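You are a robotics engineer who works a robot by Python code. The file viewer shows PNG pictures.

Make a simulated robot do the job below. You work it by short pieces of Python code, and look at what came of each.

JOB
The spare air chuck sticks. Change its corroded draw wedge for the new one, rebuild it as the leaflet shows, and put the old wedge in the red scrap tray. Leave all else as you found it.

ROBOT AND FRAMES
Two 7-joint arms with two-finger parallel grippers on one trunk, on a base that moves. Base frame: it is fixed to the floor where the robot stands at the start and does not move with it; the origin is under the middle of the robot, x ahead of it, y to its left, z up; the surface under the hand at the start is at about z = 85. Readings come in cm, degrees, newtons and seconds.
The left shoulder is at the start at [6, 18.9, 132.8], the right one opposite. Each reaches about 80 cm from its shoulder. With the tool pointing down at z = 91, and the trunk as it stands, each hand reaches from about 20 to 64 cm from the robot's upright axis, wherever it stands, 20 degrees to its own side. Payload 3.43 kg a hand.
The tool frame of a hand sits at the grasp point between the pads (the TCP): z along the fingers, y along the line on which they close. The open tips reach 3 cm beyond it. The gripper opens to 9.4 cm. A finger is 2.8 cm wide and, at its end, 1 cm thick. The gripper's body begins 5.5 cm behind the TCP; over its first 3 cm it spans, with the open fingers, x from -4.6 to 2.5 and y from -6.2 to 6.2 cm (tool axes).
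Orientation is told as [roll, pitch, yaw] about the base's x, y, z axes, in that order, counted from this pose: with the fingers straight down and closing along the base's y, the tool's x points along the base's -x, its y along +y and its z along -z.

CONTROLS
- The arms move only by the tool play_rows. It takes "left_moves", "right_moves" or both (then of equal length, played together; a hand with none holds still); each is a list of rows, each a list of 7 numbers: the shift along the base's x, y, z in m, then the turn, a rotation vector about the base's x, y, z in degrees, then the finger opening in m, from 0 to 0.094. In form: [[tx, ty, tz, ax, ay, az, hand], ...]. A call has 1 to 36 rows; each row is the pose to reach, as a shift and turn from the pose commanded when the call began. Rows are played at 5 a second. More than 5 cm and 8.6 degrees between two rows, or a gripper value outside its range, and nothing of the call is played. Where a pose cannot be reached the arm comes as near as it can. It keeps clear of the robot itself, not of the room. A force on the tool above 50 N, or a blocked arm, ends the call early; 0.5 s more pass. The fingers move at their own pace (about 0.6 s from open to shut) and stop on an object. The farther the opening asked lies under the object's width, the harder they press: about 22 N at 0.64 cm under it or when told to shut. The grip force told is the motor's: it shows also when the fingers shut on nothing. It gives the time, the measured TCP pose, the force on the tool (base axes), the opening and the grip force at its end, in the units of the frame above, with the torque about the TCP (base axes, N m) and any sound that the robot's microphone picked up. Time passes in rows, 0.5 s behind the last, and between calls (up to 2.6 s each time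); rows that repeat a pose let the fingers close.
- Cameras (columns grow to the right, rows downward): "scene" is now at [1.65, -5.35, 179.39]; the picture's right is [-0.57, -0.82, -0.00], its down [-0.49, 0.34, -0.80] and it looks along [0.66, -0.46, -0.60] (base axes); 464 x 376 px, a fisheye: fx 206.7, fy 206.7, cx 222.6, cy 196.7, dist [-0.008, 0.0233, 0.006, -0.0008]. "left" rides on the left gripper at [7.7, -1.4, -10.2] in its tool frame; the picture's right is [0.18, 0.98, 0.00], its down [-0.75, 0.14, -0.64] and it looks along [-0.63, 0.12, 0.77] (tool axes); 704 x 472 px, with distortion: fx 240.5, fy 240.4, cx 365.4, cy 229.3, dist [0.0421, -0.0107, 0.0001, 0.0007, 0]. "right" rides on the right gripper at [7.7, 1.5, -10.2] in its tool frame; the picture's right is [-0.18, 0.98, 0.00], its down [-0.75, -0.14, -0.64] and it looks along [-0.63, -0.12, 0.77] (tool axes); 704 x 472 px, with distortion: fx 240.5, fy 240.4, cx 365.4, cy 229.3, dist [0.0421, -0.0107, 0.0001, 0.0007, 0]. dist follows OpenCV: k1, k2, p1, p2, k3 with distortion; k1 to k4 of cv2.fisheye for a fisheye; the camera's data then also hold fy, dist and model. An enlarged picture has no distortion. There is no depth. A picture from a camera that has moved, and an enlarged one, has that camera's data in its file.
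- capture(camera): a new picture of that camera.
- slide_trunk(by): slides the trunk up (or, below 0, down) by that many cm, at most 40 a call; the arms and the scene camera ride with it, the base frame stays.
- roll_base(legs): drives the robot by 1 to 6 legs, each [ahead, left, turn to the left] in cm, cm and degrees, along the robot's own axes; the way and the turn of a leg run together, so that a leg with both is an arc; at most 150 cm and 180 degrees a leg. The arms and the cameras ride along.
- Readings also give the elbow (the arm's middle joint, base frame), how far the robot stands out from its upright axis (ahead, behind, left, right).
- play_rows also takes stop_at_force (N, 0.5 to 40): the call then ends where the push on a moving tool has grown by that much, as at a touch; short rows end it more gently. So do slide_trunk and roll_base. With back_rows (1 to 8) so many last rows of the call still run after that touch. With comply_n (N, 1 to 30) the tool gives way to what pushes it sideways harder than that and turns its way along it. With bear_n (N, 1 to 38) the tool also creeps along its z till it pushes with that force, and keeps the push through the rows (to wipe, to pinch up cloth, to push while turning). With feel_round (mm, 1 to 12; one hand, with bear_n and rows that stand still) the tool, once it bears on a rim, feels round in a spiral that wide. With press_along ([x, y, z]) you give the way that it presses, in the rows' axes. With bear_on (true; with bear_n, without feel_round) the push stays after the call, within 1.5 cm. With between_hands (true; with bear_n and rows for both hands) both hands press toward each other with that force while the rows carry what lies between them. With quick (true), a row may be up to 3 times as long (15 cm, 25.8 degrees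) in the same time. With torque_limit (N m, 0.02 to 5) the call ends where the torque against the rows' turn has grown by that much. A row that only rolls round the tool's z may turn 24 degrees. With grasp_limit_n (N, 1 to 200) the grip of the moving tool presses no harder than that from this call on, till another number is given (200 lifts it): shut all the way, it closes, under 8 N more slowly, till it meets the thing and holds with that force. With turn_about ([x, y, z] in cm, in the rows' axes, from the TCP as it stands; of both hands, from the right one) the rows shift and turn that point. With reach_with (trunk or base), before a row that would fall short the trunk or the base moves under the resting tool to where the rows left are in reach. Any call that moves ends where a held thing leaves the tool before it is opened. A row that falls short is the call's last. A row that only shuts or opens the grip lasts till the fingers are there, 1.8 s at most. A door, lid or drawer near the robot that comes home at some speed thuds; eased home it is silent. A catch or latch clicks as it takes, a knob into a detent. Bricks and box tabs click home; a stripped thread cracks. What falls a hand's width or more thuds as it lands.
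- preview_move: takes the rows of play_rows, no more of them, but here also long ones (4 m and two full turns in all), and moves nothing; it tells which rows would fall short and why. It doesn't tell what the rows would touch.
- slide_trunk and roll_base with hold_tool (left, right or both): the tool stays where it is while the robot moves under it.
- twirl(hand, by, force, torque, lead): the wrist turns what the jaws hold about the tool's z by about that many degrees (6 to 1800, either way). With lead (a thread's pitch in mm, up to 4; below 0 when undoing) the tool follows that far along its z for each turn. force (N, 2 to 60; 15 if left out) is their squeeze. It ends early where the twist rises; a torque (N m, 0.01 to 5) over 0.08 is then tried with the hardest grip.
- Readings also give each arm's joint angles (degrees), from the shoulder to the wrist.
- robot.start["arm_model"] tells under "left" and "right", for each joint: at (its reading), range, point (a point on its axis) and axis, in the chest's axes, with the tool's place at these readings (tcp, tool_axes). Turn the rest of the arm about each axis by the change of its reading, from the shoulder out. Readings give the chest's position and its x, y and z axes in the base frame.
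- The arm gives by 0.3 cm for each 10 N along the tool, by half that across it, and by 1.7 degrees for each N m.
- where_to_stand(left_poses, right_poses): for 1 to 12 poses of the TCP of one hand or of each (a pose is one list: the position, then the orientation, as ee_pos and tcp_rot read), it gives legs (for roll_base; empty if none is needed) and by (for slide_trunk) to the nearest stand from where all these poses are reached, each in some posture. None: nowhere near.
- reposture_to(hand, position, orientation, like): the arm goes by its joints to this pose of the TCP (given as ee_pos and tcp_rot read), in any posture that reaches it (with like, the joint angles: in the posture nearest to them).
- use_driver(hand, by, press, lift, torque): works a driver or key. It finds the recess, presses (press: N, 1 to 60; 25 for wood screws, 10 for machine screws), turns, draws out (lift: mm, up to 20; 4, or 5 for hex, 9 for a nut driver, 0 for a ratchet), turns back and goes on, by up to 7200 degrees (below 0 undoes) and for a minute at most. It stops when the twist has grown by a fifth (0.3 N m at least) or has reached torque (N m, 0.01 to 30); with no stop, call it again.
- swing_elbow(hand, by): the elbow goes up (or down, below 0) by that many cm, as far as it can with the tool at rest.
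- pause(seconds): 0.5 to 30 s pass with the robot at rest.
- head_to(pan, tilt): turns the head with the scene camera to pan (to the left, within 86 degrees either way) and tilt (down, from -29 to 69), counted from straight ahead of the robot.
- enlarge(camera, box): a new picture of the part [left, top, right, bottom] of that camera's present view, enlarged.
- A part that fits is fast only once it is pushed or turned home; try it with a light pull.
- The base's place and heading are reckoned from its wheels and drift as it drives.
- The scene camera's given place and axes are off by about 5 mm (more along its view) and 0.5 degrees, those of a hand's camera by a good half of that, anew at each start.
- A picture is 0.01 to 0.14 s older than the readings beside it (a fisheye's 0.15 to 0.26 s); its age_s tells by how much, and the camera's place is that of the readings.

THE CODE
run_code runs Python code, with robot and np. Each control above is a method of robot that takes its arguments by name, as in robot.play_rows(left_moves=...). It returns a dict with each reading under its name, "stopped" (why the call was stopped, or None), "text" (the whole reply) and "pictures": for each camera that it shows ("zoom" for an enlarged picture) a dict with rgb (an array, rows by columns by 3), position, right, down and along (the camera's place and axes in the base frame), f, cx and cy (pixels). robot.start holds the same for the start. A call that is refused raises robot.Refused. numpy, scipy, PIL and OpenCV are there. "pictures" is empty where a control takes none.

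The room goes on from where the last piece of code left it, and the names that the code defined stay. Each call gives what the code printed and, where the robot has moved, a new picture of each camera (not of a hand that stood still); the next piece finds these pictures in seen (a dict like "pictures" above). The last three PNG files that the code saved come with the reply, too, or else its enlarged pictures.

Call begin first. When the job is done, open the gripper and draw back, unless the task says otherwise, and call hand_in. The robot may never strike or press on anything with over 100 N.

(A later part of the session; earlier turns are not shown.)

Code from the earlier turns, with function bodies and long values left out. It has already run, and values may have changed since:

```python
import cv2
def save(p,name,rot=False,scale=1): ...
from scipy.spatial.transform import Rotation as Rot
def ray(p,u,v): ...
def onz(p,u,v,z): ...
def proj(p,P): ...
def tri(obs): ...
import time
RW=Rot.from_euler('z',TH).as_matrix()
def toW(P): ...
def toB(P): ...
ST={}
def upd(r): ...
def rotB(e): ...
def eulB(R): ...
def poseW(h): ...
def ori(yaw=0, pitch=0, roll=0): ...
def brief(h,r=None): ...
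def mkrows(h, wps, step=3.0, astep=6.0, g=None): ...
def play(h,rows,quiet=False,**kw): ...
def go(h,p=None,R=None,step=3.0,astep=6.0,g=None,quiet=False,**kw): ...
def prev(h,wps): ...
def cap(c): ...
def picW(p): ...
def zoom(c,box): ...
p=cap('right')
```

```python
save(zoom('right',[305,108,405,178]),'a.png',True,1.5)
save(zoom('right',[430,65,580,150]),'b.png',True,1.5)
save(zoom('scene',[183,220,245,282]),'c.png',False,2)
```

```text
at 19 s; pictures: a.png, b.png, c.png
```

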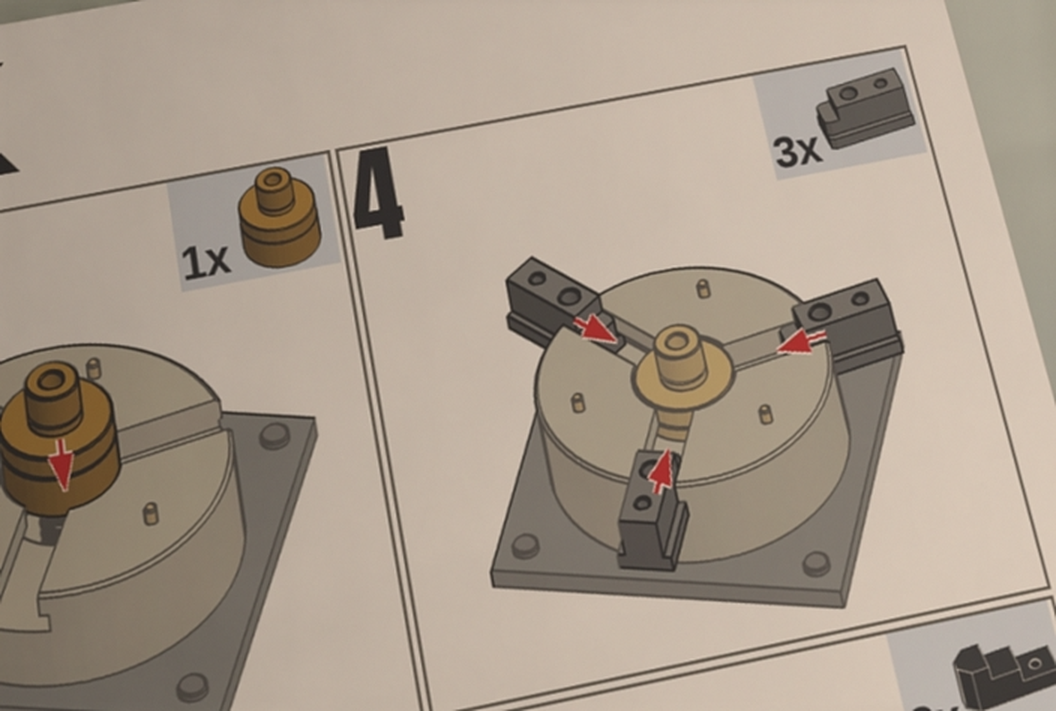

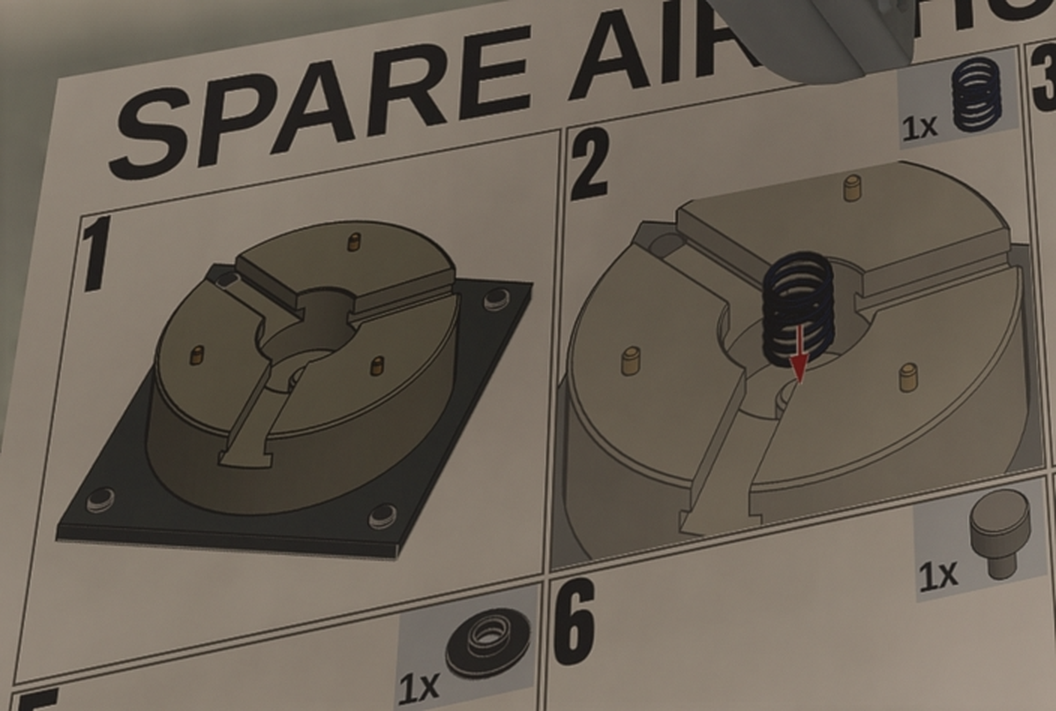

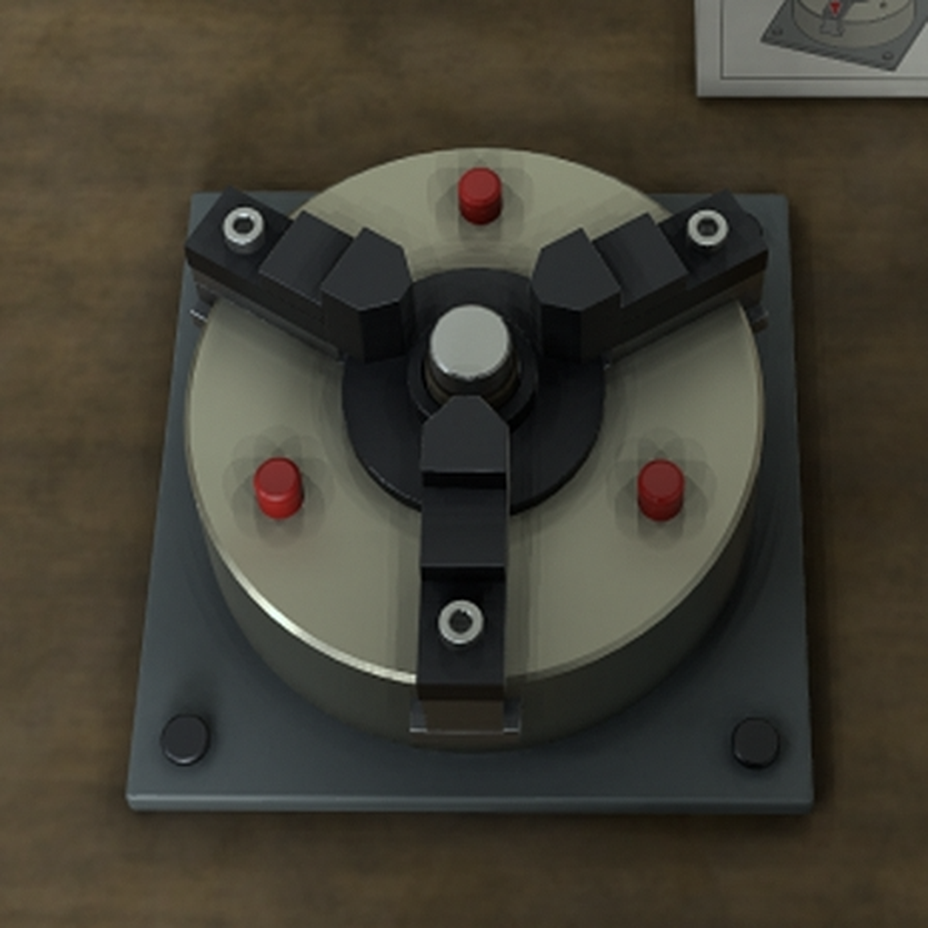

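```python
def repost(h,p,R,like=None):
    kw={} if like is None else dict(like=[float(x) for x in like])
    r=upd(robot.reposture_to(hand=h,position=[float(x) for x in toB(p)],orientation=[float(x) for x in eulB(RW@R)],**kw)); brief(h,r); print(ST[h+'_joint angles']); return r
go('right',[38,-30,124],ori(0,-45))
repost('right',[36,-25,120],ori(0),like=[10,20,20,115,0,23,-10])
go('right',[38,-8,110],ori(0))
print(ST['right_joint angles'])
```

```text
right p=[ 37.89 -29.94 124.  ] e=[ -0.7 -45.2   0.7] F=[-0.1  -0.44  0.  ] M=[-0.03  0.02  0.01] w=9.42 gf=0.0 | right joints allow a turn about the tool's z of: [330.0, -20.0]
right p=[ 36.05 -24.9  120.07] e=[-0.3 -0.1 -0. ] F=[-0.7  -0.07 -0.1 ] M=[-0.03  0.    0.02] w=9.42 gf=0.0
[11.7, 15.2, 9.7, 125.0, -0.3, 29.9, -11.3]
right p=[ 37.87  -8.07 109.81] e=[ 0.1  0.1 -0. ] F=[ 0.36 -0.22  0.1 ] M=[-0.05 -0.   -0.01] w=9.42 gf=0.0 | right joints allow a turn about the tool's z of: [150.0, -190.0]
[-18.3, 31.9, 16.7, 114.9, 0.5, 16.6, 17.9]
at 25 s; pictures: scene, right
```

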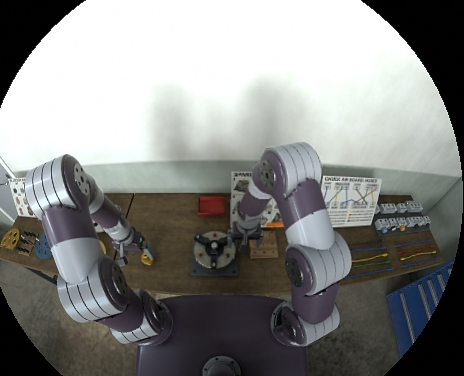

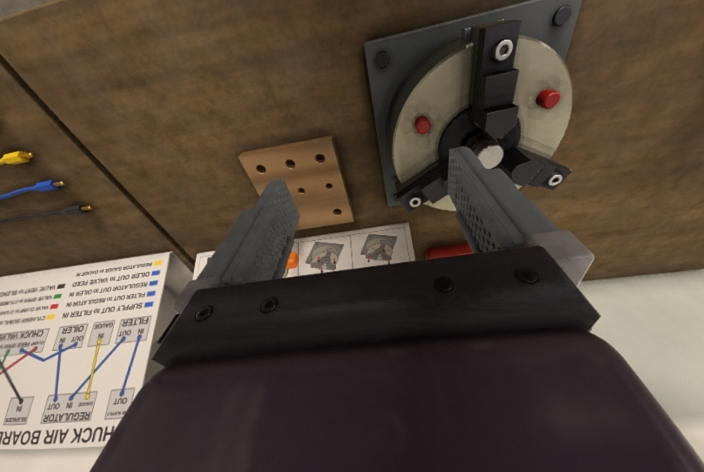

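```python
def look(c,P,rad,base=None):
    base=base or cap(c)
    P=np.array(P,float)
    pts=[P+rad*np.array(v) for v in [(1,0,0),(-1,0,0),(0,1,0),(0,-1,0),(.7,.7,0),(-.7,.7,0),(.7,-.7,0),(-.7,-.7,0),(0,0,.5),(0,0,-.5)]]
    uv=proj(base,pts); H,Wd=base['rgb'].shape[:2]
    l,t=uv.min(0); r,b=uv.max(0)
    l,t,r,b=max(0,l),max(0,t),min(Wd,r),min(H,b)
    return zoom(c,[l,t,r,b])
def ortho(p,c,z,half,n=700,interp=cv2.INTER_CUBIC):
    # top view: picture up = +x, picture left = +y
    s=(np.arange(n)+.5)/n*2*half-half
    X=c[0]-s[:,None]+0*s[None,:]; Y=c[1]-s[None,:]+0*s[:,None]
    P=np.stack([X,Y,np.full_like(X,z)],-1).reshape(-1,3)
    uv=proj(p,P).reshape(n,n,2).astype(np.float32)
    return cv2.remap(np.ascontiguousarray(p['rgb']).astype(np.uint8),uv[...,0],uv[...,1],interp)
def tiles(c):
    out=[]
    for l in (0,156,313,469):
        for t in (0,120):
            out.append(zoom(c,[l,t,l+235,t+157]))
    return out
SV=[]
def survey(h,p,R):
    go(h,p,R,quiet=True); upd(robot.pause(seconds=0.5)); brief(h)
    f=cap(h); SV.append(dict(h=h,pose=poseW(h),full=f,tiles=tiles(h),ch=look(h,[43,4,94],12,f)))
for yaw in (0,60,115,-60,-120):
    survey('right',[43,2,110],ori(yaw))
im=np.hstack([ortho(s['ch'],(43,4),95,12,400) for s in SV[:3]]); im2=np.hstack([ortho(s['ch'],(43,4),95,12,400) for s in SV[2:5]])
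save(np.vstack([im,im2]),'a.png')
```

```text
right p=[ 43.15   2.03 110.14] e=[ 0.1  0.1 -0. ] F=[-0.17 -0.56 -0.3 ] M=[-0.02  0.    0.02] w=9.42 gf=0.1
right p=[ 43.01   1.86 109.91] e=[ 0.2  0.  60.1] F=[0.05 0.22 0.3 ] M=[0.   0.03 0.08] w=9.42 gf=0.0
right p=[ 43.03   2.04 110.08] e=[  0.1   0.  115. ] F=[ 0.44  0.73 -0.8 ] M=[ 0.03 -0.01 -0.02] w=9.42 gf=0.2
right p=[ 42.94   1.97 110.1 ] e=[ -0.3   0.  -60.1] F=[-0.24  0.15  0.6 ] M=[0.02 0.   0.  ] w=9.42 gf=0.0
right p=[ 42.89   2.03 109.98] e=[   0.    -0.5 -119.7] F=[0.56 0.24 0.3 ] M=[-0.03 -0.01 -0.02] w=9.42 gf=0.1
at 43 s; pictures: scene, right, a.png
```

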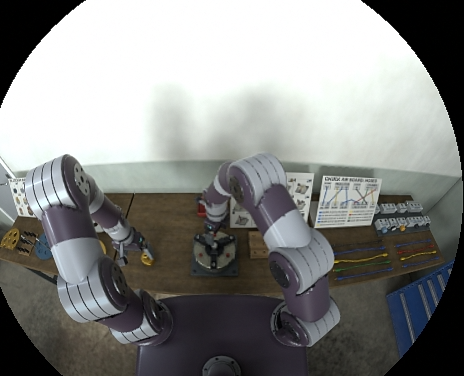

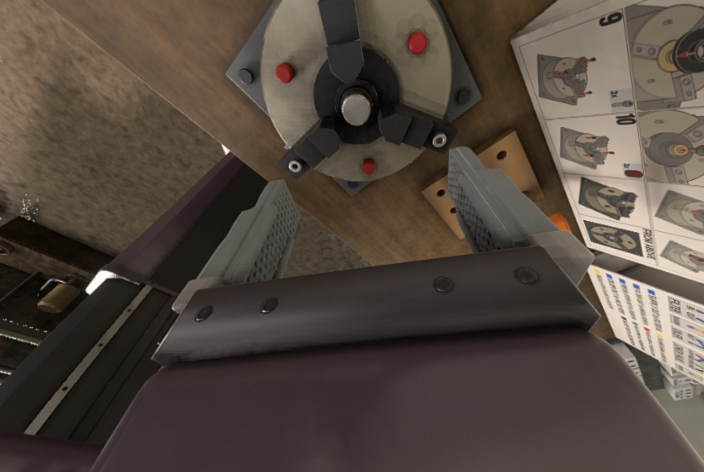

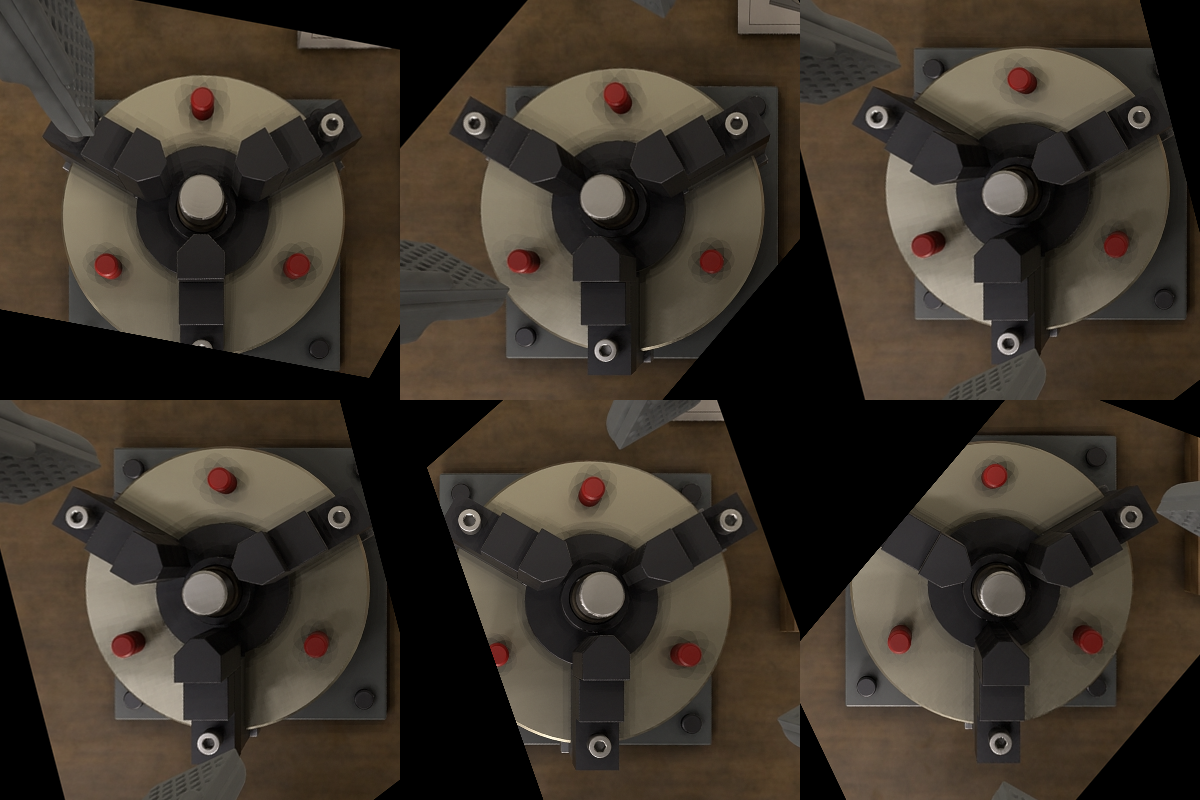

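```python
survey('right',[44,8,112],ori(-90,0,-20))
survey('right',[36,-2,110],ori(0,-22))
survey('right',[40,-18,108],ori(0,0))
survey('right',[40,-26,108],ori(60,0))
survey('right',[44,-12,110],ori(-80,0))
survey('right',[38,-16,110],ori(0,-15,20))
survey('right',[42,-14,110],ori(0,15,-20))
survey('right',[36,-14,102],ori(0,0,0))
def mosaic(s,c,z,half,n):
    out=ortho(s['full'],c,z,half,n)
    for t in s['tiles']:
        o=ortho(t,c,z,half,n); m=ortho(dict(t,rgb=np.full_like(t['rgb'],255)),c,z,half,n,cv2.INTER_LINEAR)[...,0]>254
        m=cv2.erode(m.astype(np.uint8),np.ones((5,5)))>0
        out[m]=o[m]
    return out
save(np.vstack([np.hstack([mosaic(SV[i],(45,-12),85,25,450) for i in ii]) for ii in((6,7,8),(9,10,11))]),'a.png')
```

```text
right p=[ 43.77   6.36 111.44] e=[-14.5  -0.9 -98.5] F=[-0.58  0.27  0.6 ] M=[ 0.04 -0.03 -0.01] w=9.42 gf=0.1
right p=[ 36.    -1.98 109.97] e=[ -0.2 -21.8   0.1] F=[-0.77 -1.02  0.3 ] M=[-0.05  0.03 -0.03] w=9.42 gf=0.0
right p=[ 39.98 -17.86 107.87] e=[ 0.2 -0.1  0. ] F=[0.15 0.24 0.2 ] M=[-0.03  0.    0.01] w=9.42 gf=0.1
right p=[ 40.04 -26.13 108.18] e=[ 0.1  0.  60.2] F=[ 0.87  0.22 -0.1 ] M=[ 0.01 -0.01 -0.01] w=9.42 gf=0.1
right p=[ 43.94 -11.94 109.89] e=[ -0.3   0.2 -80. ] F=[ 0.   -0.41  1.  ] M=[0.01 0.   0.01] w=9.42 gf=0.3
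right p=[ 37.94 -16.06 110.17] e=[ 20.5 -15.2  -0.5] F=[-0.51 -0.44 -0.1 ] M=[-0.01 -0.01 -0.01] w=9.42 gf=0.1
right p=[ 42.16 -13.83 109.86] e=[-19.8  15.3  -0.1] F=[ 0.63 -0.05 -0.2 ] M=[0.01 0.01 0.  ] w=9.42 gf=0.2
right p=[ 35.93 -14.22 102.05] e=[-0.3 -0.1 -0.2] F=[ 0.12  0.75 -0.6 ] M=[-0.02  0.   -0.03] w=9.42 gf=0.1
at 71 s; pictures: scene, right, a.png
```

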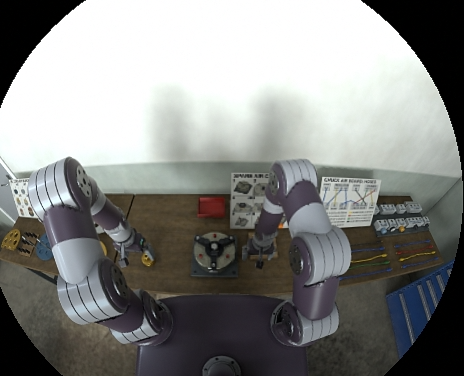

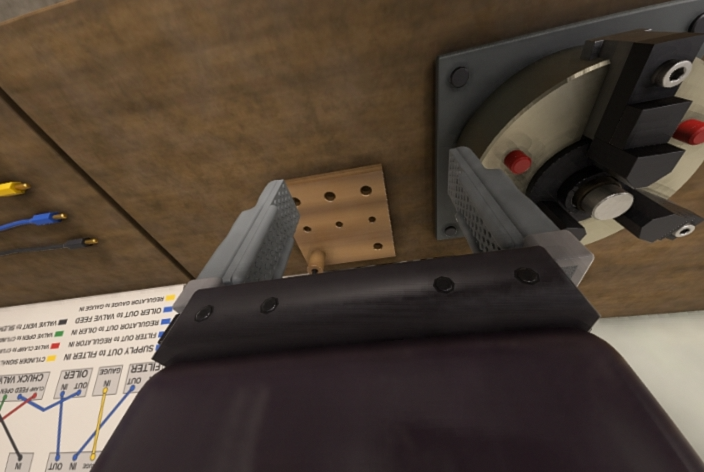

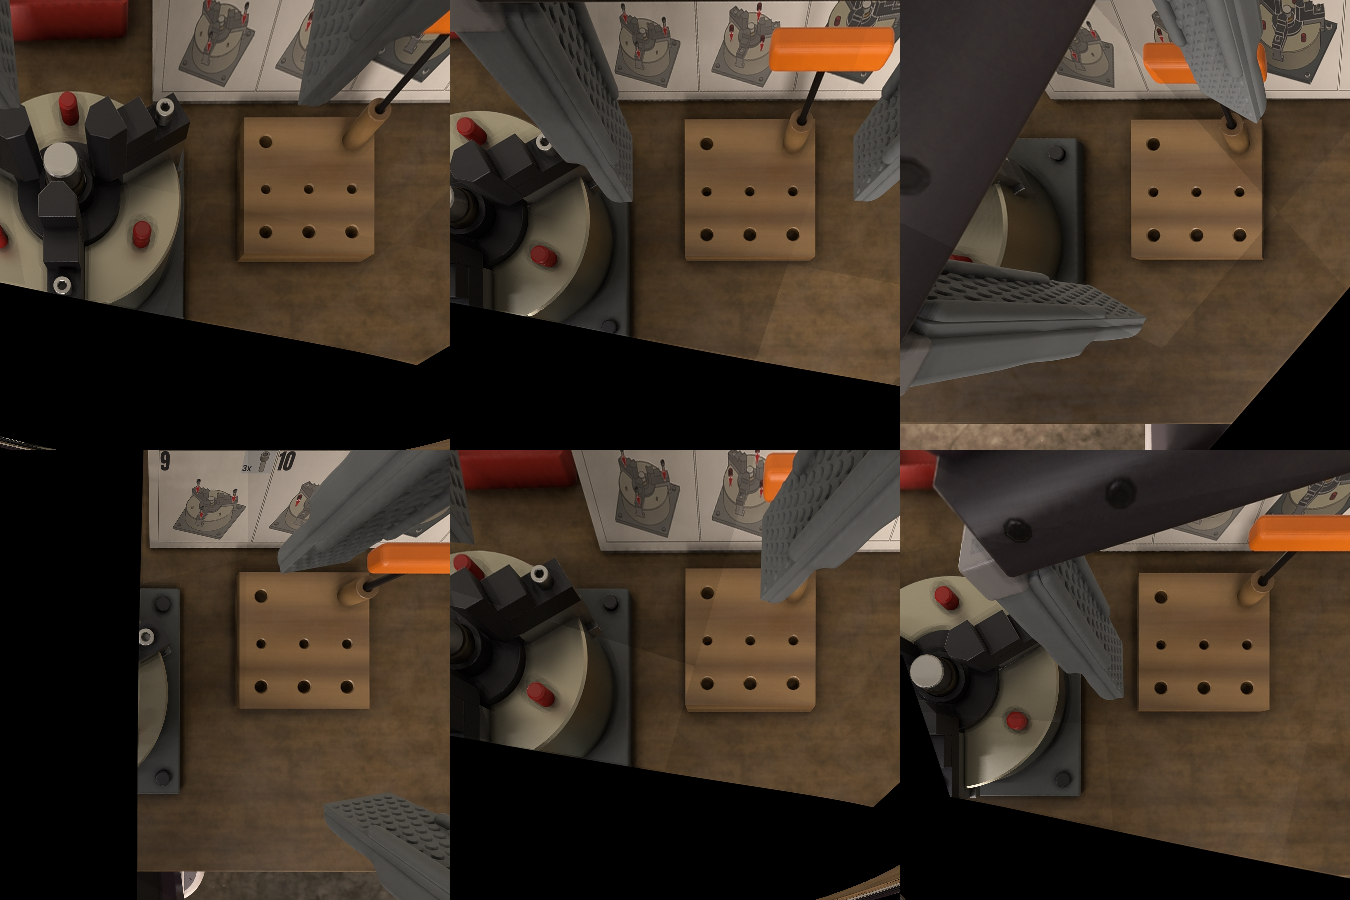

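```python
from scipy.optimize import least_squares
from scipy import ndimage as ndi
def fingermask(h):
    m=np.full((472,704),255,np.uint8)
    poly=np.array([(0,472),(80,472),(150,350),(168,290),(215,228),(262,175),(288,175),(305,215),(292,268),(460,248),(444,200),(444,143),(474,142),(555,225),(597,245),(604,320),(704,420),(704,472)])
    if h=='left': poly=np.array([(0,472),(60,472),(150,340),(130,300),(158,245),(230,185),(262,150),(292,150),(292,210),(275,258),(440,272),(430,215),(445,180),(468,182),(530,265),(562,300),(585,365),(650,472)])
    cv2.fillPoly(m,[poly],0); return cv2.erode(m,np.ones((7,7)))
def hp_mosaic(s,c,z,half,n):
    acc=np.zeros((n,n),np.float32); wsum=np.zeros((n,n),np.float32)
    fm=ortho(dict(s['full'],rgb=np.repeat(fingermask(s['h'])[...,None],3,2)),c,z,half,n,cv2.INTER_LINEAR)[...,0]>250
    for t in s['tiles']:
        o=ortho(t,c,z,half,n).astype(np.float32).mean(2); m=(ortho(dict(t,rgb=np.full_like(t['rgb'],255)),c,z,half,n,cv2.INTER_LINEAR)[...,0]>254)&fm
        m=cv2.erode(m.astype(np.uint8),np.ones((5,5))).astype(np.float32)
        if m.sum()<100: continue
        lo=np.log(o+8)
        g=lambda a,sg:cv2.GaussianBlur(a*m,(0,0),sg)/(cv2.GaussianBlur(m,(0,0),sg)+1e-6)
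        hp=g(lo,1.2)-g(lo,8)
        w=cv2.distanceTransform(m.astype(np.uint8),cv2.DIST_L2,3)
        acc+=hp*w; wsum+=w
    return acc/(wsum+1e-6),wsum>0
t0=time.time()
CC,HALF,N=(44,-10),28,1120
for s in SV: s['hp']=hp_mosaic(s,CC,85,HALF,N)
print(time.time()-t0)
v=lambda a:np.clip(128+a*1500,0,255)
save(np.hstack([v(SV[7]['hp'][0]),v(SV[9]['hp'][0])]),'a.png',scale=.65)
```

```text
264.4341073036194
at 71 s; pictures: a.png
```

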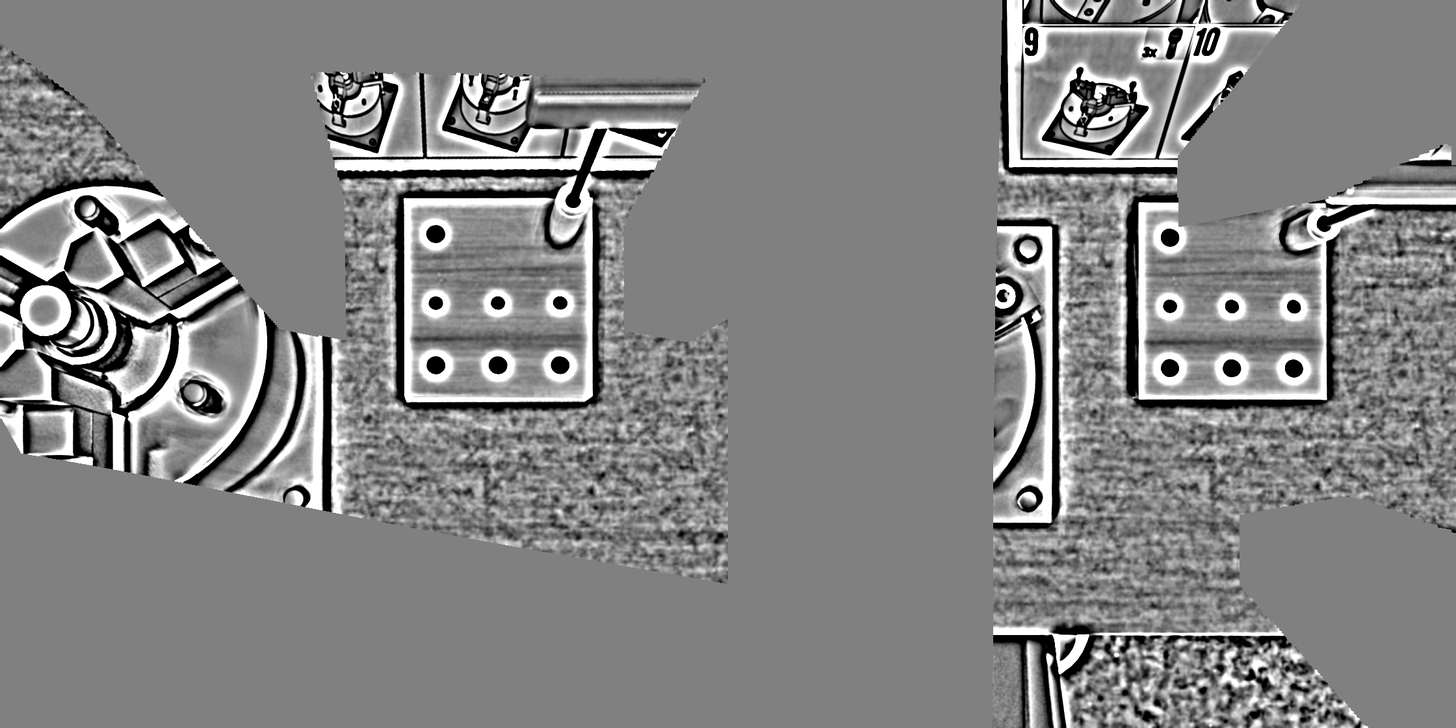

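```python
def proj(p,P):
    P=np.atleast_2d(np.array(P,float))-np.array(p['position'])
    M=np.array([p['right'],p['down'],p['along']],float)
    c=P@np.linalg.inv(M)
    f=p['f']; fy=p.get('fy',f)
    z=np.maximum(c[:,2],1e-3); x=c[:,0]/z; y=c[:,1]/z
    if p.get('model')=='radial':
        k1,k2,p1,p2,k3=p['dist']; r2=np.minimum(x*x+y*y,4.5); d=1+k1*r2+k2*r2*r2
        x,y=x*d+2*p1*x*y+p2*(r2+2*x*x),y*d+p1*(r2+2*y*y)+2*p2*x*y
    elif p.get('dist') is not None and len(p['dist'])==4:
        r=np.hypot(c[:,0],c[:,1])+1e-12; th=np.arctan2(r,c[:,2]); k=p['dist']
        td=th*(1+k[0]*th**2+k[1]*th**4+k[2]*th**6+k[3]*th**8); x,y=c[:,0]/r*td,c[:,1]/r*td
    uv=np.c_[x*f+p['cx'],y*fy+p['cy']]
    return uv if len(uv)>1 else uv[0]
def tracks(views,CC,HALF,N,ph=30,sr=26,sp=36,thr=0.6):
    res=2*HALF/N; T=[]
    for i in range(ph+sr,N-ph-sr,sp):
        for j in range(ph+sr,N-ph-sr,sp):
            ok=[k for k,s in enumerate(views) if s['hp'][1][i-ph-8:i+ph+8,j-ph-8:j+ph+8].all() and np.abs(s['hp'][0][i-ph:i+ph,j-ph:j+ph]).max()<0.2]
            if len(ok)<2: continue
            best=[]
            for k0 in ok[:3]:
                tp=views[k0]['hp'][0][i-ph:i+ph,j-ph:j+ph]; tr=[(k0,float(i),float(j))]
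                for k in ok:
                    if k==k0: continue
                    c=cv2.matchTemplate(views[k]['hp'][0][i-ph-sr:i+ph+sr,j-ph-sr:j+ph+sr],tp,cv2.TM_CCOEFF_NORMED)
                    a,b=np.unravel_index(c.argmax(),c.shape)
                    if c[a,b]<thr or min(a,b)==0 or max(a,b)==2*sr: continue
                    da=.5*(c[a-1,b]-c[a+1,b])/(c[a-1,b]-2*c[a,b]+c[a+1,b]); db=.5*(c[a,b-1]-c[a,b+1])/(c[a,b-1]-2*c[a,b]+c[a,b+1])
                    tr.append((k,i+a-sr+da,j+b-sr+db))
                if len(tr)>len(best): best=tr
            if len(best)>=2: T.append([(k,np.array([CC[0]+HALF-a*res,CC[1]+HALF-b*res,85.])) for k,a,b in best])
    return T
t0=time.time()
TR=tracks(SV,CC,HALF,N); print(len(TR),sum(map(len,TR)),np.bincount([k for t in TR for k,_ in t]),time.time()-t0)
def camM(p): 
    M=np.array([p['right'],p['down'],p['along']]).T; u,_,vt=np.linalg.svd(M); return u@vt
def BA(views,TR,sp=0.04,sa=0.07,so=0.02,zfix=None):
    nv=len(views); ks=np.array([k for t in TR for k,_ in t]); ti=np.array([i for i,t in enumerate(TR) for _ in t]); Q=np.array([q for t in TR for _,q in t])
    O=np.array([s['full']['position'] for s in views]); M=np.array([camM(s['full']) for s in views])
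    dc=np.einsum('nji,nj->ni',M[ks],Q-O[ks]); cnt=np.bincount(ti)
    def hit(x):
        dR=Rot.from_rotvec(x[3:6],degrees=True).as_matrix(); e=x[7:].reshape(nv,6)
        Ev=Rot.from_rotvec(e[:,3:],degrees=True).as_matrix()
        Mo=Ev@M@dR; Oo=O+M@x[:3]+e[:,:3]
        d=np.einsum('nij,nj->ni',Mo[ks],dc); z=x[6] if zfix is None else zfix
        return (Oo[ks]+d*((z-Oo[ks,2])/d[:,2])[:,None])[:,:2],e
    def fun(x):
        H,e=hit(x); m=np.stack([np.bincount(ti,H[:,a])/cnt for a in(0,1)],1)
        r=(H-m[ti]).ravel()/so; r=np.sign(r)*np.sqrt(2*(np.sqrt(1+r*r)-1))
        return np.r_[r,(e[:,:3]/sp).ravel(),(e[:,3:]/sa).ravel(),x[:3]/.3,x[3:6]/.3,(x[6]-85)/2]
    x0=np.zeros(7+6*nv); x0[6]=85
    s=least_squares(fun,x0); H,e=hit(s.x); m=np.stack([np.bincount(ti,H[:,a])/cnt for a in(0,1)],1)
    sd=np.sqrt(np.diag(np.linalg.inv(s.jac.T@s.jac)))
    print('cal',np.round(s.x[:7],3).tolist(),'sd',np.round(sd[:7],3).tolist(),'res med',np.median(np.linalg.norm(H-m[ti],axis=1)))
    print(np.round(e,2)); return s.x
xr=BA(SV,TR)
```

```text
248 1173 [120  40  53  59  88 105  97  81  96 119  94 120 101] 9.455755233764648
cal [-0.109, 0.219, 0.618, 0.015, 0.089, 0.254, 85.073] sd [0.021, 0.043, 0.052, 0.024, 0.047, 0.05, 0.064] res med 0.006177479946100625
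[[-0.03 -0.1   0.08  0.02 -0.04 -0.04]
 [-0.02 -0.07 -0.01 -0.1  -0.07  0.01]
 [-0.07 -0.04  0.   -0.04  0.11 -0.  ]
 [-0.   -0.02  0.02  0.05  0.07 -0.03]
 [ 0.05  0.    0.06 -0.03  0.05  0.02]
 [-0.01  0.02 -0.07  0.05  0.08  0.04]
 [ 0.01 -0.02  0.06 -0.03  0.01 -0.06]
 [ 0.02 -0.01 -0.02  0.01  0.13 -0.09]
 [ 0.01  0.11 -0.08  0.1   0.04 -0.08]
 [-0.06  0.1  -0.03  0.05 -0.03  0.05]
 [-0.    0.02 -0.04 -0.02 -0.06 -0.05]
 [ 0.01  0.01 -0.03  0.09 -0.04  0.06]
 [ 0.08 -0.    0.07  0.01 -0.04  0.09]]
at 71 s; pictures: none, as the robot has not moved
```

```python
L=[]
for i in range(8):
    upd(robot.head_to(pan=(i%2)*1.0,tilt=55)); p,R=poseW('right'); L.append(np.r_[p,eulB(R),ST['right_joint angles']])
print(np.array(L)); print(np.std(L,0))
L=[]
for i in range(4):
    upd(robot.pause(seconds=0.5)); p,R=poseW('right'); L.append(np.r_[p,eulB(R),ST['right_joint angles']])
print(np.array(L))
L=[]
for i in range(5):
    play('right',[[0,0,0,0,0,0,0.094]],True); p,R=poseW('right'); L.append(np.r_[p,eulB(R),ST['right_joint angles']])
print(np.array(L))
```

```text
[[ 35.95 -14.21 102.04  -0.3   -0.    -0.2   -8.7   37.7   32.6  107.7  -10.6    1.9   19.6 ]
 [ 35.95 -14.21 102.04  -0.3   -0.    -0.2   -8.7   37.7   32.6  107.7  -10.6    1.9   19.6 ]
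 [ 35.95 -14.21 102.04  -0.3   -0.    -0.2   -8.7   37.7   32.6  107.7  -10.6    1.9   19.6 ]
 [ 35.95 -14.21 102.04  -0.3   -0.    -0.2   -8.7   37.7   32.6  107.7  -10.6    1.9   19.6 ]
 [ 35.95 -14.21 102.04  -0.3   -0.    -0.2   -8.7   37.7   32.6  107.7  -10.6    1.9   19.6 ]
 [ 35.95 -14.21 102.04  -0.3   -0.    -0.2   -8.7   37.7   32.6  107.7  -10.6    1.9   19.6 ]
 [ 35.95 -14.21 102.04  -0.3   -0.    -0.2   -8.7   37.7   32.6  107.7  -10.6    1.9   19.6 ]
 [ 35.95 -14.21 102.04  -0.3   -0.    -0.2   -8.7   37.7   32.6  107.7  -10.6    1.9   19.6 ]]
[0. 0. 0. 0. 0. 0. 0. 0. 0. 0. 0. 0. 0.]
[[ 35.95 -14.21 102.04  -0.3   -0.    -0.2   -8.7   37.7   32.6  107.7  -10.6    1.9   19.6 ]
 [ 35.95 -14.21 102.04  -0.3   -0.    -0.2   -8.7   37.7   32.6  107.7  -10.6    1.9   19.6 ]
 [ 35.95 -14.21 102.04  -0.3   -0.    -0.2   -8.7   37.7   32.6  107.7  -10.6    1.9   19.6 ]
 [ 35.95 -14.21 102.04  -0.3   -0.    -0.2   -8.7   37.7   32.6  107.7  -10.6    1.9   19.6 ]]
[[ 35.95 -14.21 102.04  -0.3   -0.    -0.2   -8.7   37.7   32.6  107.7  -10.6    1.9   19.6 ]
 [ 35.95 -14.21 102.04  -0.3   -0.    -0.2   -8.7   37.7   32.6  107.7  -10.6    1.9   19.6 ]
 [ 35.95 -14.21 102.04  -0.3   -0.    -0.2   -8.7   37.7   32.6  107.7  -10.6    1.9   19.6 ]
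 [ 35.95 -14.21 102.04  -0.3   -0.    -0.2   -8.7   37.7   32.6  107.7  -10.6    1.9   19.6 ]
 [ 35.95 -14.21 102.04  -0.3   -0.    -0.2   -8.7   37.7   32.6  107.7  -10.6    1.9   19.6 ]]
at 83 s; pictures: scene
```

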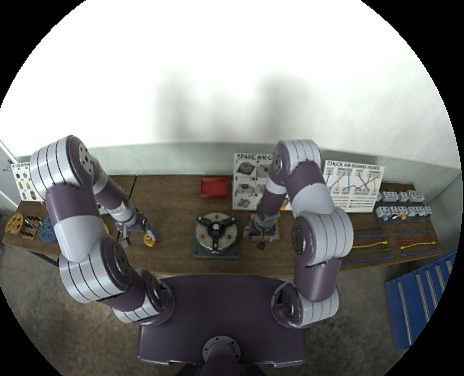

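```python
CAL={'right':xr[:6].copy(),'left':np.zeros(6)}; ZB=float(xr[6])
def corr(p,cal,e=np.zeros(6)):
    q=dict(p); M=camM(p); Mo=Rot.from_rotvec(e[3:],degrees=True).as_matrix()@M@Rot.from_rotvec(cal[3:],degrees=True).as_matrix()
    q['position']=np.array(p['position'])+M@cal[:3]+e[:3]; q['right'],q['down'],q['along']=Mo.T; return q
def corrview(s,e=np.zeros(6)):
    c=CAL[s['h']]; q=dict(h=s['h'],full=corr(s['full'],c,e),tiles=[corr(t,c,e) for t in s['tiles']])
    if 'ch' in s: q['ch']=corr(s['ch'],c,e)
    return q
def hp_mosaic(s,c,z,half,n):
    acc=np.zeros((n,n),np.float32); wsum=np.zeros((n,n),np.float32); res=2*half/n
    fm=ortho(dict(s['full'],rgb=fingermask(s['h'])),c,z,half,n,cv2.INTER_LINEAR)>250
    g_=(np.arange(n)+.5)*res-half
    for t in s['tiles']:
        H,Wd=t['rgb'].shape[:2]
        cs=[]
        for u,v in((0,0),(Wd,0),(0,H),(Wd,H)):
            o,d=ray(t,u,v); cs.append(o+d*((z-o[2])/min(d[2],-0.05)))
        cs=np.array(cs); i0,i1=np.clip([(c[0]+half-cs[:,0].max())/res,(c[0]+half-cs[:,0].min())/res],0,n).astype(int); j0,j1=np.clip([(c[1]+half-cs[:,1].max())/res,(c[1]+half-cs[:,1].min())/res],0,n).astype(int)
        if i1-i0<20 or j1-j0<20: continue
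        X,Y=np.meshgrid(c[0]-g_[i0:i1],c[1]-g_[j0:j1],indexing='ij')
        uv=proj(t,np.c_[X.ravel(),Y.ravel(),np.full(X.size,z)]).reshape(*X.shape,2).astype(np.float32)
        o=cv2.remap(cv2.GaussianBlur(t['rgb'].astype(np.float32).mean(2),(0,0),.6),uv[...,0],uv[...,1],cv2.INTER_LINEAR)
        m=((uv[...,0]>2)&(uv[...,0]<Wd-3)&(uv[...,1]>2)&(uv[...,1]<H-3)&fm[i0:i1,j0:j1]).astype(np.float32)
        m[[0,-1]]=0; m[:,[0,-1]]=0
        if m.sum()<100: continue
        lo=np.log(np.maximum(o,0)+8)
        g=lambda a,sg:cv2.GaussianBlur(a*m,(0,0),sg)/(cv2.GaussianBlur(m,(0,0),sg)+1e-6)
        w=cv2.distanceTransform(m.astype(np.uint8),cv2.DIST_L2,3)
        acc[i0:i1,j0:j1]+=(g(lo,1.2)-g(lo,8))*w; wsum[i0:i1,j0:j1]+=w
    return acc/(wsum+1e-6),wsum>0
MC,MH,MN=(50,0),45,1800
def benchmask(s):
    # false where the chuck, board, leaflet may hide the bench
    m=np.ones((MN,MN),np.uint8); o=s['full']['position']; res=2*MH/MN
    def block(pts):
        pts=np.array(pts,float); q=o+(pts-o)*((ZB-o[2])/np.minimum(pts[:,2]-o[2],-1))[:,None]
        ij=np.c_[(MC[1]+MH-q[:,1])/res,(MC[0]+MH-q[:,0])/res]; cv2.fillConvexPoly(m,cv2.convexHull(ij.astype(np.int32)),0)
    bx=lambda x0,x1,y0,y1,z:[(x,y,zz) for x in(x0,x1) for y in(y0,y1) for zz in(85,z)]
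    block(bx(31,55,-8,16,86.5)); block([(43+10*np.cos(a),4+10*np.sin(a),z) for a in np.arange(0,6.3,.3) for z in(85,95)])
    block(bx(40.5,57.5,-28,-12,87)); block(bx(58,100,-60,-5.5,86)); block(bx(0,23.5,-50,50,85.1))
    return m>0
def addmap(q):
    global MAPa,MAPw
    a,m=hp_mosaic(q,MC,ZB,MH,MN); m&=benchmask(q)
    m&=cv2.dilate((np.abs(a)>0.15).astype(np.uint8),np.ones((25,25)))==0
    o=q['full']['position']; g_=(np.arange(MN)+.5)*2*MH/MN-MH
    d2=(MC[0]-g_[:,None]-o[0])**2+(MC[1]-g_[None,:]-o[1])**2+(o[2]-ZB)**2
    w=m*(1000/d2)**3; MAPa+=a*w; MAPw+=w
MAPa=np.zeros((MN,MN));MAPw=np.zeros((MN,MN))
t0=time.time()
SC=[corrview(s,xr[7+6*i:13+6*i]) for i,s in enumerate(SV)]
for q in SC: addmap(q)
print(time.time()-t0)
def locate(h,s=None,verbose=True,sp=0.1,sa=0.1):
    s=s or dict(h=h,full=cap(h),tiles=tiles(h)); q=corrview(s)
    a,m=hp_mosaic(q,MC,ZB,MH,MN); m&=benchmask(q); MP=(MAPa/(MAPw+1e-9)).astype(np.float32); mm=MAPw>0
    ph,sr=24,14 if CAL[h].any() else 26; res=2*MH/MN; A=[];B=[]
    ok=cv2.erode((m&mm).astype(np.uint8),np.ones((2*ph+5,2*ph+5)))
    for i in range(60,MN-60,30):
        for j in range(60,MN-60,30):
            if not ok[i,j]: continue
            pa=a[i-ph:i+ph,j-ph:j+ph]
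            if np.abs(pa).max()>0.2: continue
            c=cv2.matchTemplate(MP[i-ph-sr:i+ph+sr,j-ph-sr:j+ph+sr],pa,cv2.TM_CCOEFF_NORMED)
            u,v=np.unravel_index(c.argmax(),c.shape)
            if c[u,v]<0.6 or min(u,v)==0 or max(u,v)==2*sr: continue
            du=.5*(c[u-1,v]-c[u+1,v])/(c[u-1,v]-2*c[u,v]+c[u+1,v]); dv=.5*(c[u,v-1]-c[u,v+1])/(c[u,v-1]-2*c[u,v]+c[u,v+1])
            A.append([MC[0]+MH-i*res,MC[1]+MH-j*res,ZB]); B.append([MC[0]+MH-(i+u-sr+du)*res,MC[1]+MH-(j+v-sr+dv)*res])
    if len(A)<6: print('locate: few',len(A)); return np.zeros(6),s
    A=np.array(A);B=np.array(B);o=q['full']['position']
    def fun(e,raw=False):
        d=(A-o)@Rot.from_rotvec(e[3:],degrees=True).as_matrix().T; oo=o+e[:3]
        r=((oo+d*((ZB-oo[2])/d[:,2])[:,None])[:,:2]-B).ravel()
        if raw: return r
        r=r/0.015; r=np.sign(r)*np.sqrt(2*(np.sqrt(1+r*r)-1)); return np.r_[r,e[:3]/sp,e[3:]/sa]
    f=least_squares(fun,np.zeros(6)); sd=np.sqrt(np.diag(np.linalg.inv(f.jac.T@f.jac)))
    if verbose: print('locate n',len(A),'e',f.x,'sd',sd,'res %.3f'%np.median(np.abs(fun(f.x,True))))
    return f.x,s
def truepose(h,e,s):
    p,R=poseW(h); E=Rot.from_rotvec(e[3:],degrees=True).as_matrix(); o=corr(s['full'],CAL[h])['position']
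    return o+e[:3]+E@(p-o),E@R
for i in range(6):
    d=np.array([1.,0,1])*(1 if i%2==0 else -1)
    play('right',[list(RW@d/100)+[0,0,0,0.094]]*2,True)
    e,s=locate('right'); p,R=truepose('right',e,s); print(poseW('right')[0],eulB(poseW('right')[1]),'->',p,eulB(R))
save(np.clip(128+MAPa/(MAPw+1e-9)*2000,0,255),'a.png',scale=.5)
```

```text
98.60504269599915
locate n 221 e [-0.07  0.03  0.06  0.18  0.    0.07] sd [0.01 0.   0.01 0.01 0.02 0.  ] res 0.003
[ 37.05 -14.17 103.12] [-0.3  0.  -0.1] -> [ 36.97 -14.11 103.18] [-0.12  0.   -0.03]
locate n 210 e [-0.04  0.06  0.   -0.    0.05  0.02] sd [0.01 0.   0.01 0.01 0.02 0.  ] res 0.002
[ 35.88 -14.25 101.96] [-0.2  0.   0. ] -> [ 35.84 -14.18 101.96] [-0.2   0.05  0.02]
locate n 224 e [ 0.08  0.1  -0.06  0.    0.08 -0.03] sd [0.01 0.   0.01 0.01 0.01 0.  ] res 0.003
[ 36.81 -14.38 103.02] [-0.3  0.  -0.1] -> [ 36.88 -14.28 102.95] [-0.3   0.08 -0.13]
locate n 207 e [ 0.05 -0.02  0.09 -0.01 -0.03  0.05] sd [0.01 0.   0.01 0.01 0.02 0.  ] res 0.003
[ 35.7  -14.38 102.04] [-0.2  0.   0. ] -> [ 35.75 -14.4  102.13] [-0.21 -0.03  0.05]
locate n 223 e [0.14 0.01 0.04 0.03 0.05 0.03] sd [0.01 0.   0.01 0.01 0.01 0.  ] res 0.003
[ 36.88 -14.27 102.96] [-0.3  0.  -0.1] -> [ 37.01 -14.24 103.  ] [-0.27  0.05 -0.07]
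locate n 208 e [-0.11 -0.02  0.13  0.02  0.03  0.03] sd [0.01 0.   0.01 0.01 0.02 0.  ] res 0.003
[ 35.96 -14.18 101.95] [-0.2  0.   0. ] -> [ 35.85 -14.19 102.07] [-0.18  0.03  0.03]
at 87 s; pictures: scene, a.png
```

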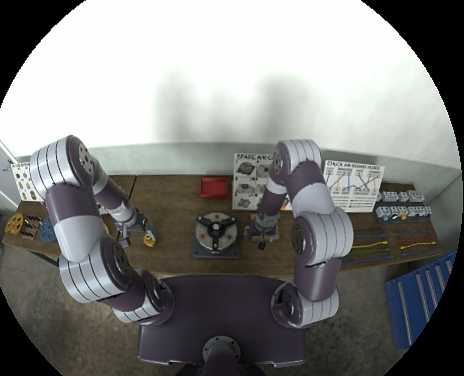

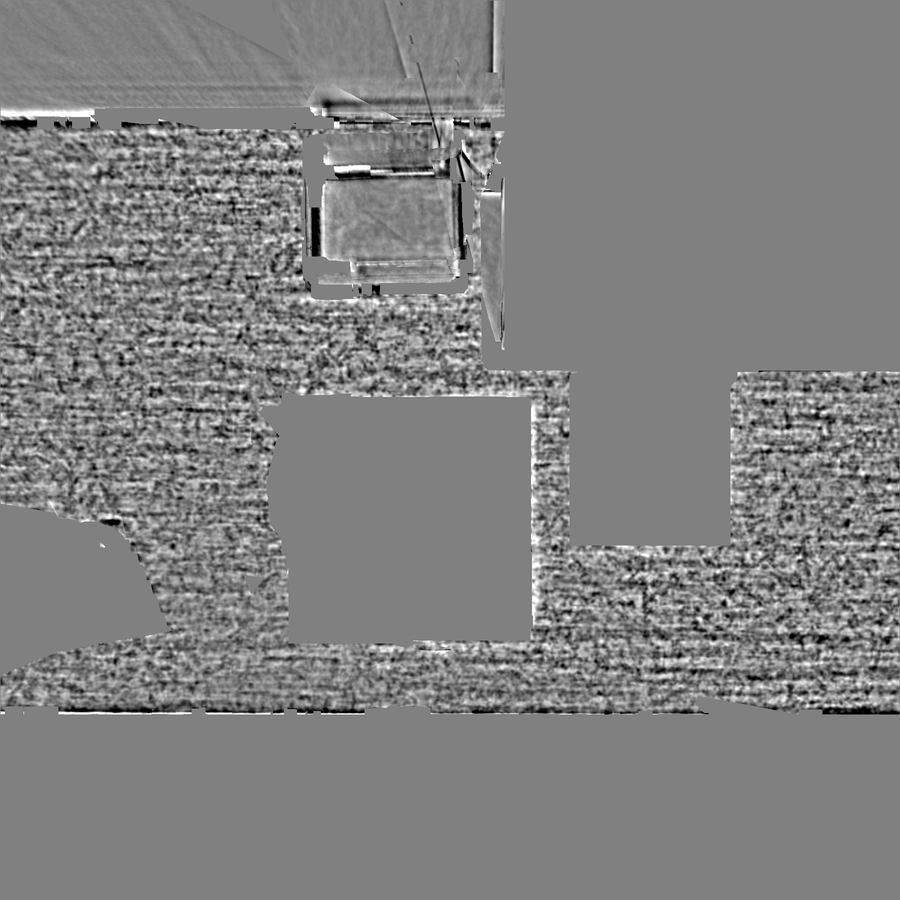

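```python
for s in SV:
    p,R=s['pose']; print(np.round(R.T@(s['full']['position']-p),3).tolist(), np.round(Rot.from_matrix(R.T@camM(s['full'])).as_rotvec(degrees=True),2).tolist())
```

```text
[7.63, 1.425, -9.974] [-28.85, -34.77, 96.01]
[7.606, 1.448, -10.205] [-29.0, -34.94, 96.06]
[7.779, 1.292, -10.108] [-28.82, -34.91, 95.92]
[7.626, 1.534, -10.048] [-28.89, -34.9, 95.98]
[7.789, 1.495, -10.028] [-28.98, -34.8, 96.14]
[7.688, 1.651, -10.18] [-29.08, -35.03, 96.02]
[7.679, 1.417, -10.088] [-29.06, -34.86, 96.05]
[7.568, 1.378, -10.268] [-29.08, -34.88, 95.95]
[7.777, 1.249, -10.138] [-29.15, -34.99, 96.06]
[7.61, 1.7, -10.153] [-29.0, -35.1, 96.09]
[7.621, 1.363, -10.076] [-29.03, -34.83, 96.06]
[7.632, 1.281, -10.198] [-28.88, -34.94, 96.0]
[7.573, 1.428, -10.141] [-28.86, -34.8, 96.01]
at 87 s; pictures: none, as the robot has not moved
```

```python
MS={'right':[(s['pose'],s['full']) for s in SV],'left':[]}
def mount(h):
    t=np.mean([R.T@(f['position']-p) for (p,R),f in MS[h]],0); M=Rot.from_matrix(np.array([R.T@camM(f) for (p,R),f in MS[h]])).mean().as_matrix()
    c=CAL[h]; return t+M@c[:3], M@Rot.from_rotvec(c[3:],degrees=True).as_matrix()
def cap(c):
    p=picW(robot.capture(camera=c)['pictures'][c])
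    if c in MS and not any(np.allclose(p['position'],f['position']) for _,f in MS[c][-3:]): MS[c].append((poseW(c),{k:v for k,v in p.items() if k!='rgb'}))
    return p
def truepose(h,e,s):
    q=corr(s['full'],CAL[h],e); t,M=mount(h); R=camM(q)@M.T; return q['position']-R@t,R
cum=np.zeros(3); LOG=[]
for d in ([0,0,0],[1,0,1],[-1,0,-1],[0,-4,3],[4,-4,2],[-4,8,-5]):
    d=np.array(d,float); cum+=d
    play('right',[list(RW@d/100*k/3)+[0,0,0,0.094] for k in(1,2,3)],True)
    e,s=locate('right',verbose=False); p,R=truepose('right',e,s); print(poseW('right')[0]-cum,eulB(poseW('right')[1]),'->',p-cum,eulB(R))
```

```text
[ 35.97 -14.17 101.96] [-0.2  0.  -0.1] -> [ 36.03 -14.22 102.06] [-0.23  0.04 -0.06]
[ 35.91 -14.21 102.03] [-0.3  0.  -0.1] -> [ 35.97 -14.14 102.13] [-0.28  0.06 -0.06]
[ 35.86 -14.18 102.06] [-0.3  0.  -0.1] -> [ 35.93 -14.1  102.13] [-0.24  0.03 -0.05]
[ 35.75 -14.27 102.07] [-0.2 -0.1 -0. ] -> [ 35.87 -14.24 102.07] [-0.18  0.01  0.  ]
[ 35.81 -14.32 102.13] [-0.2  0.1 -0.1] -> [ 35.84 -14.25 102.14] [-0.11  0.13 -0.07]
[ 35.79 -14.02 102.05] [-0.1 -0.2 -0.1] -> [ 35.84 -14.06 102.14] [-0.23 -0.15 -0.06]
at 93 s; pictures: scene, 332_zoom.png, 333_zoom.png, 334_zoom.png
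```

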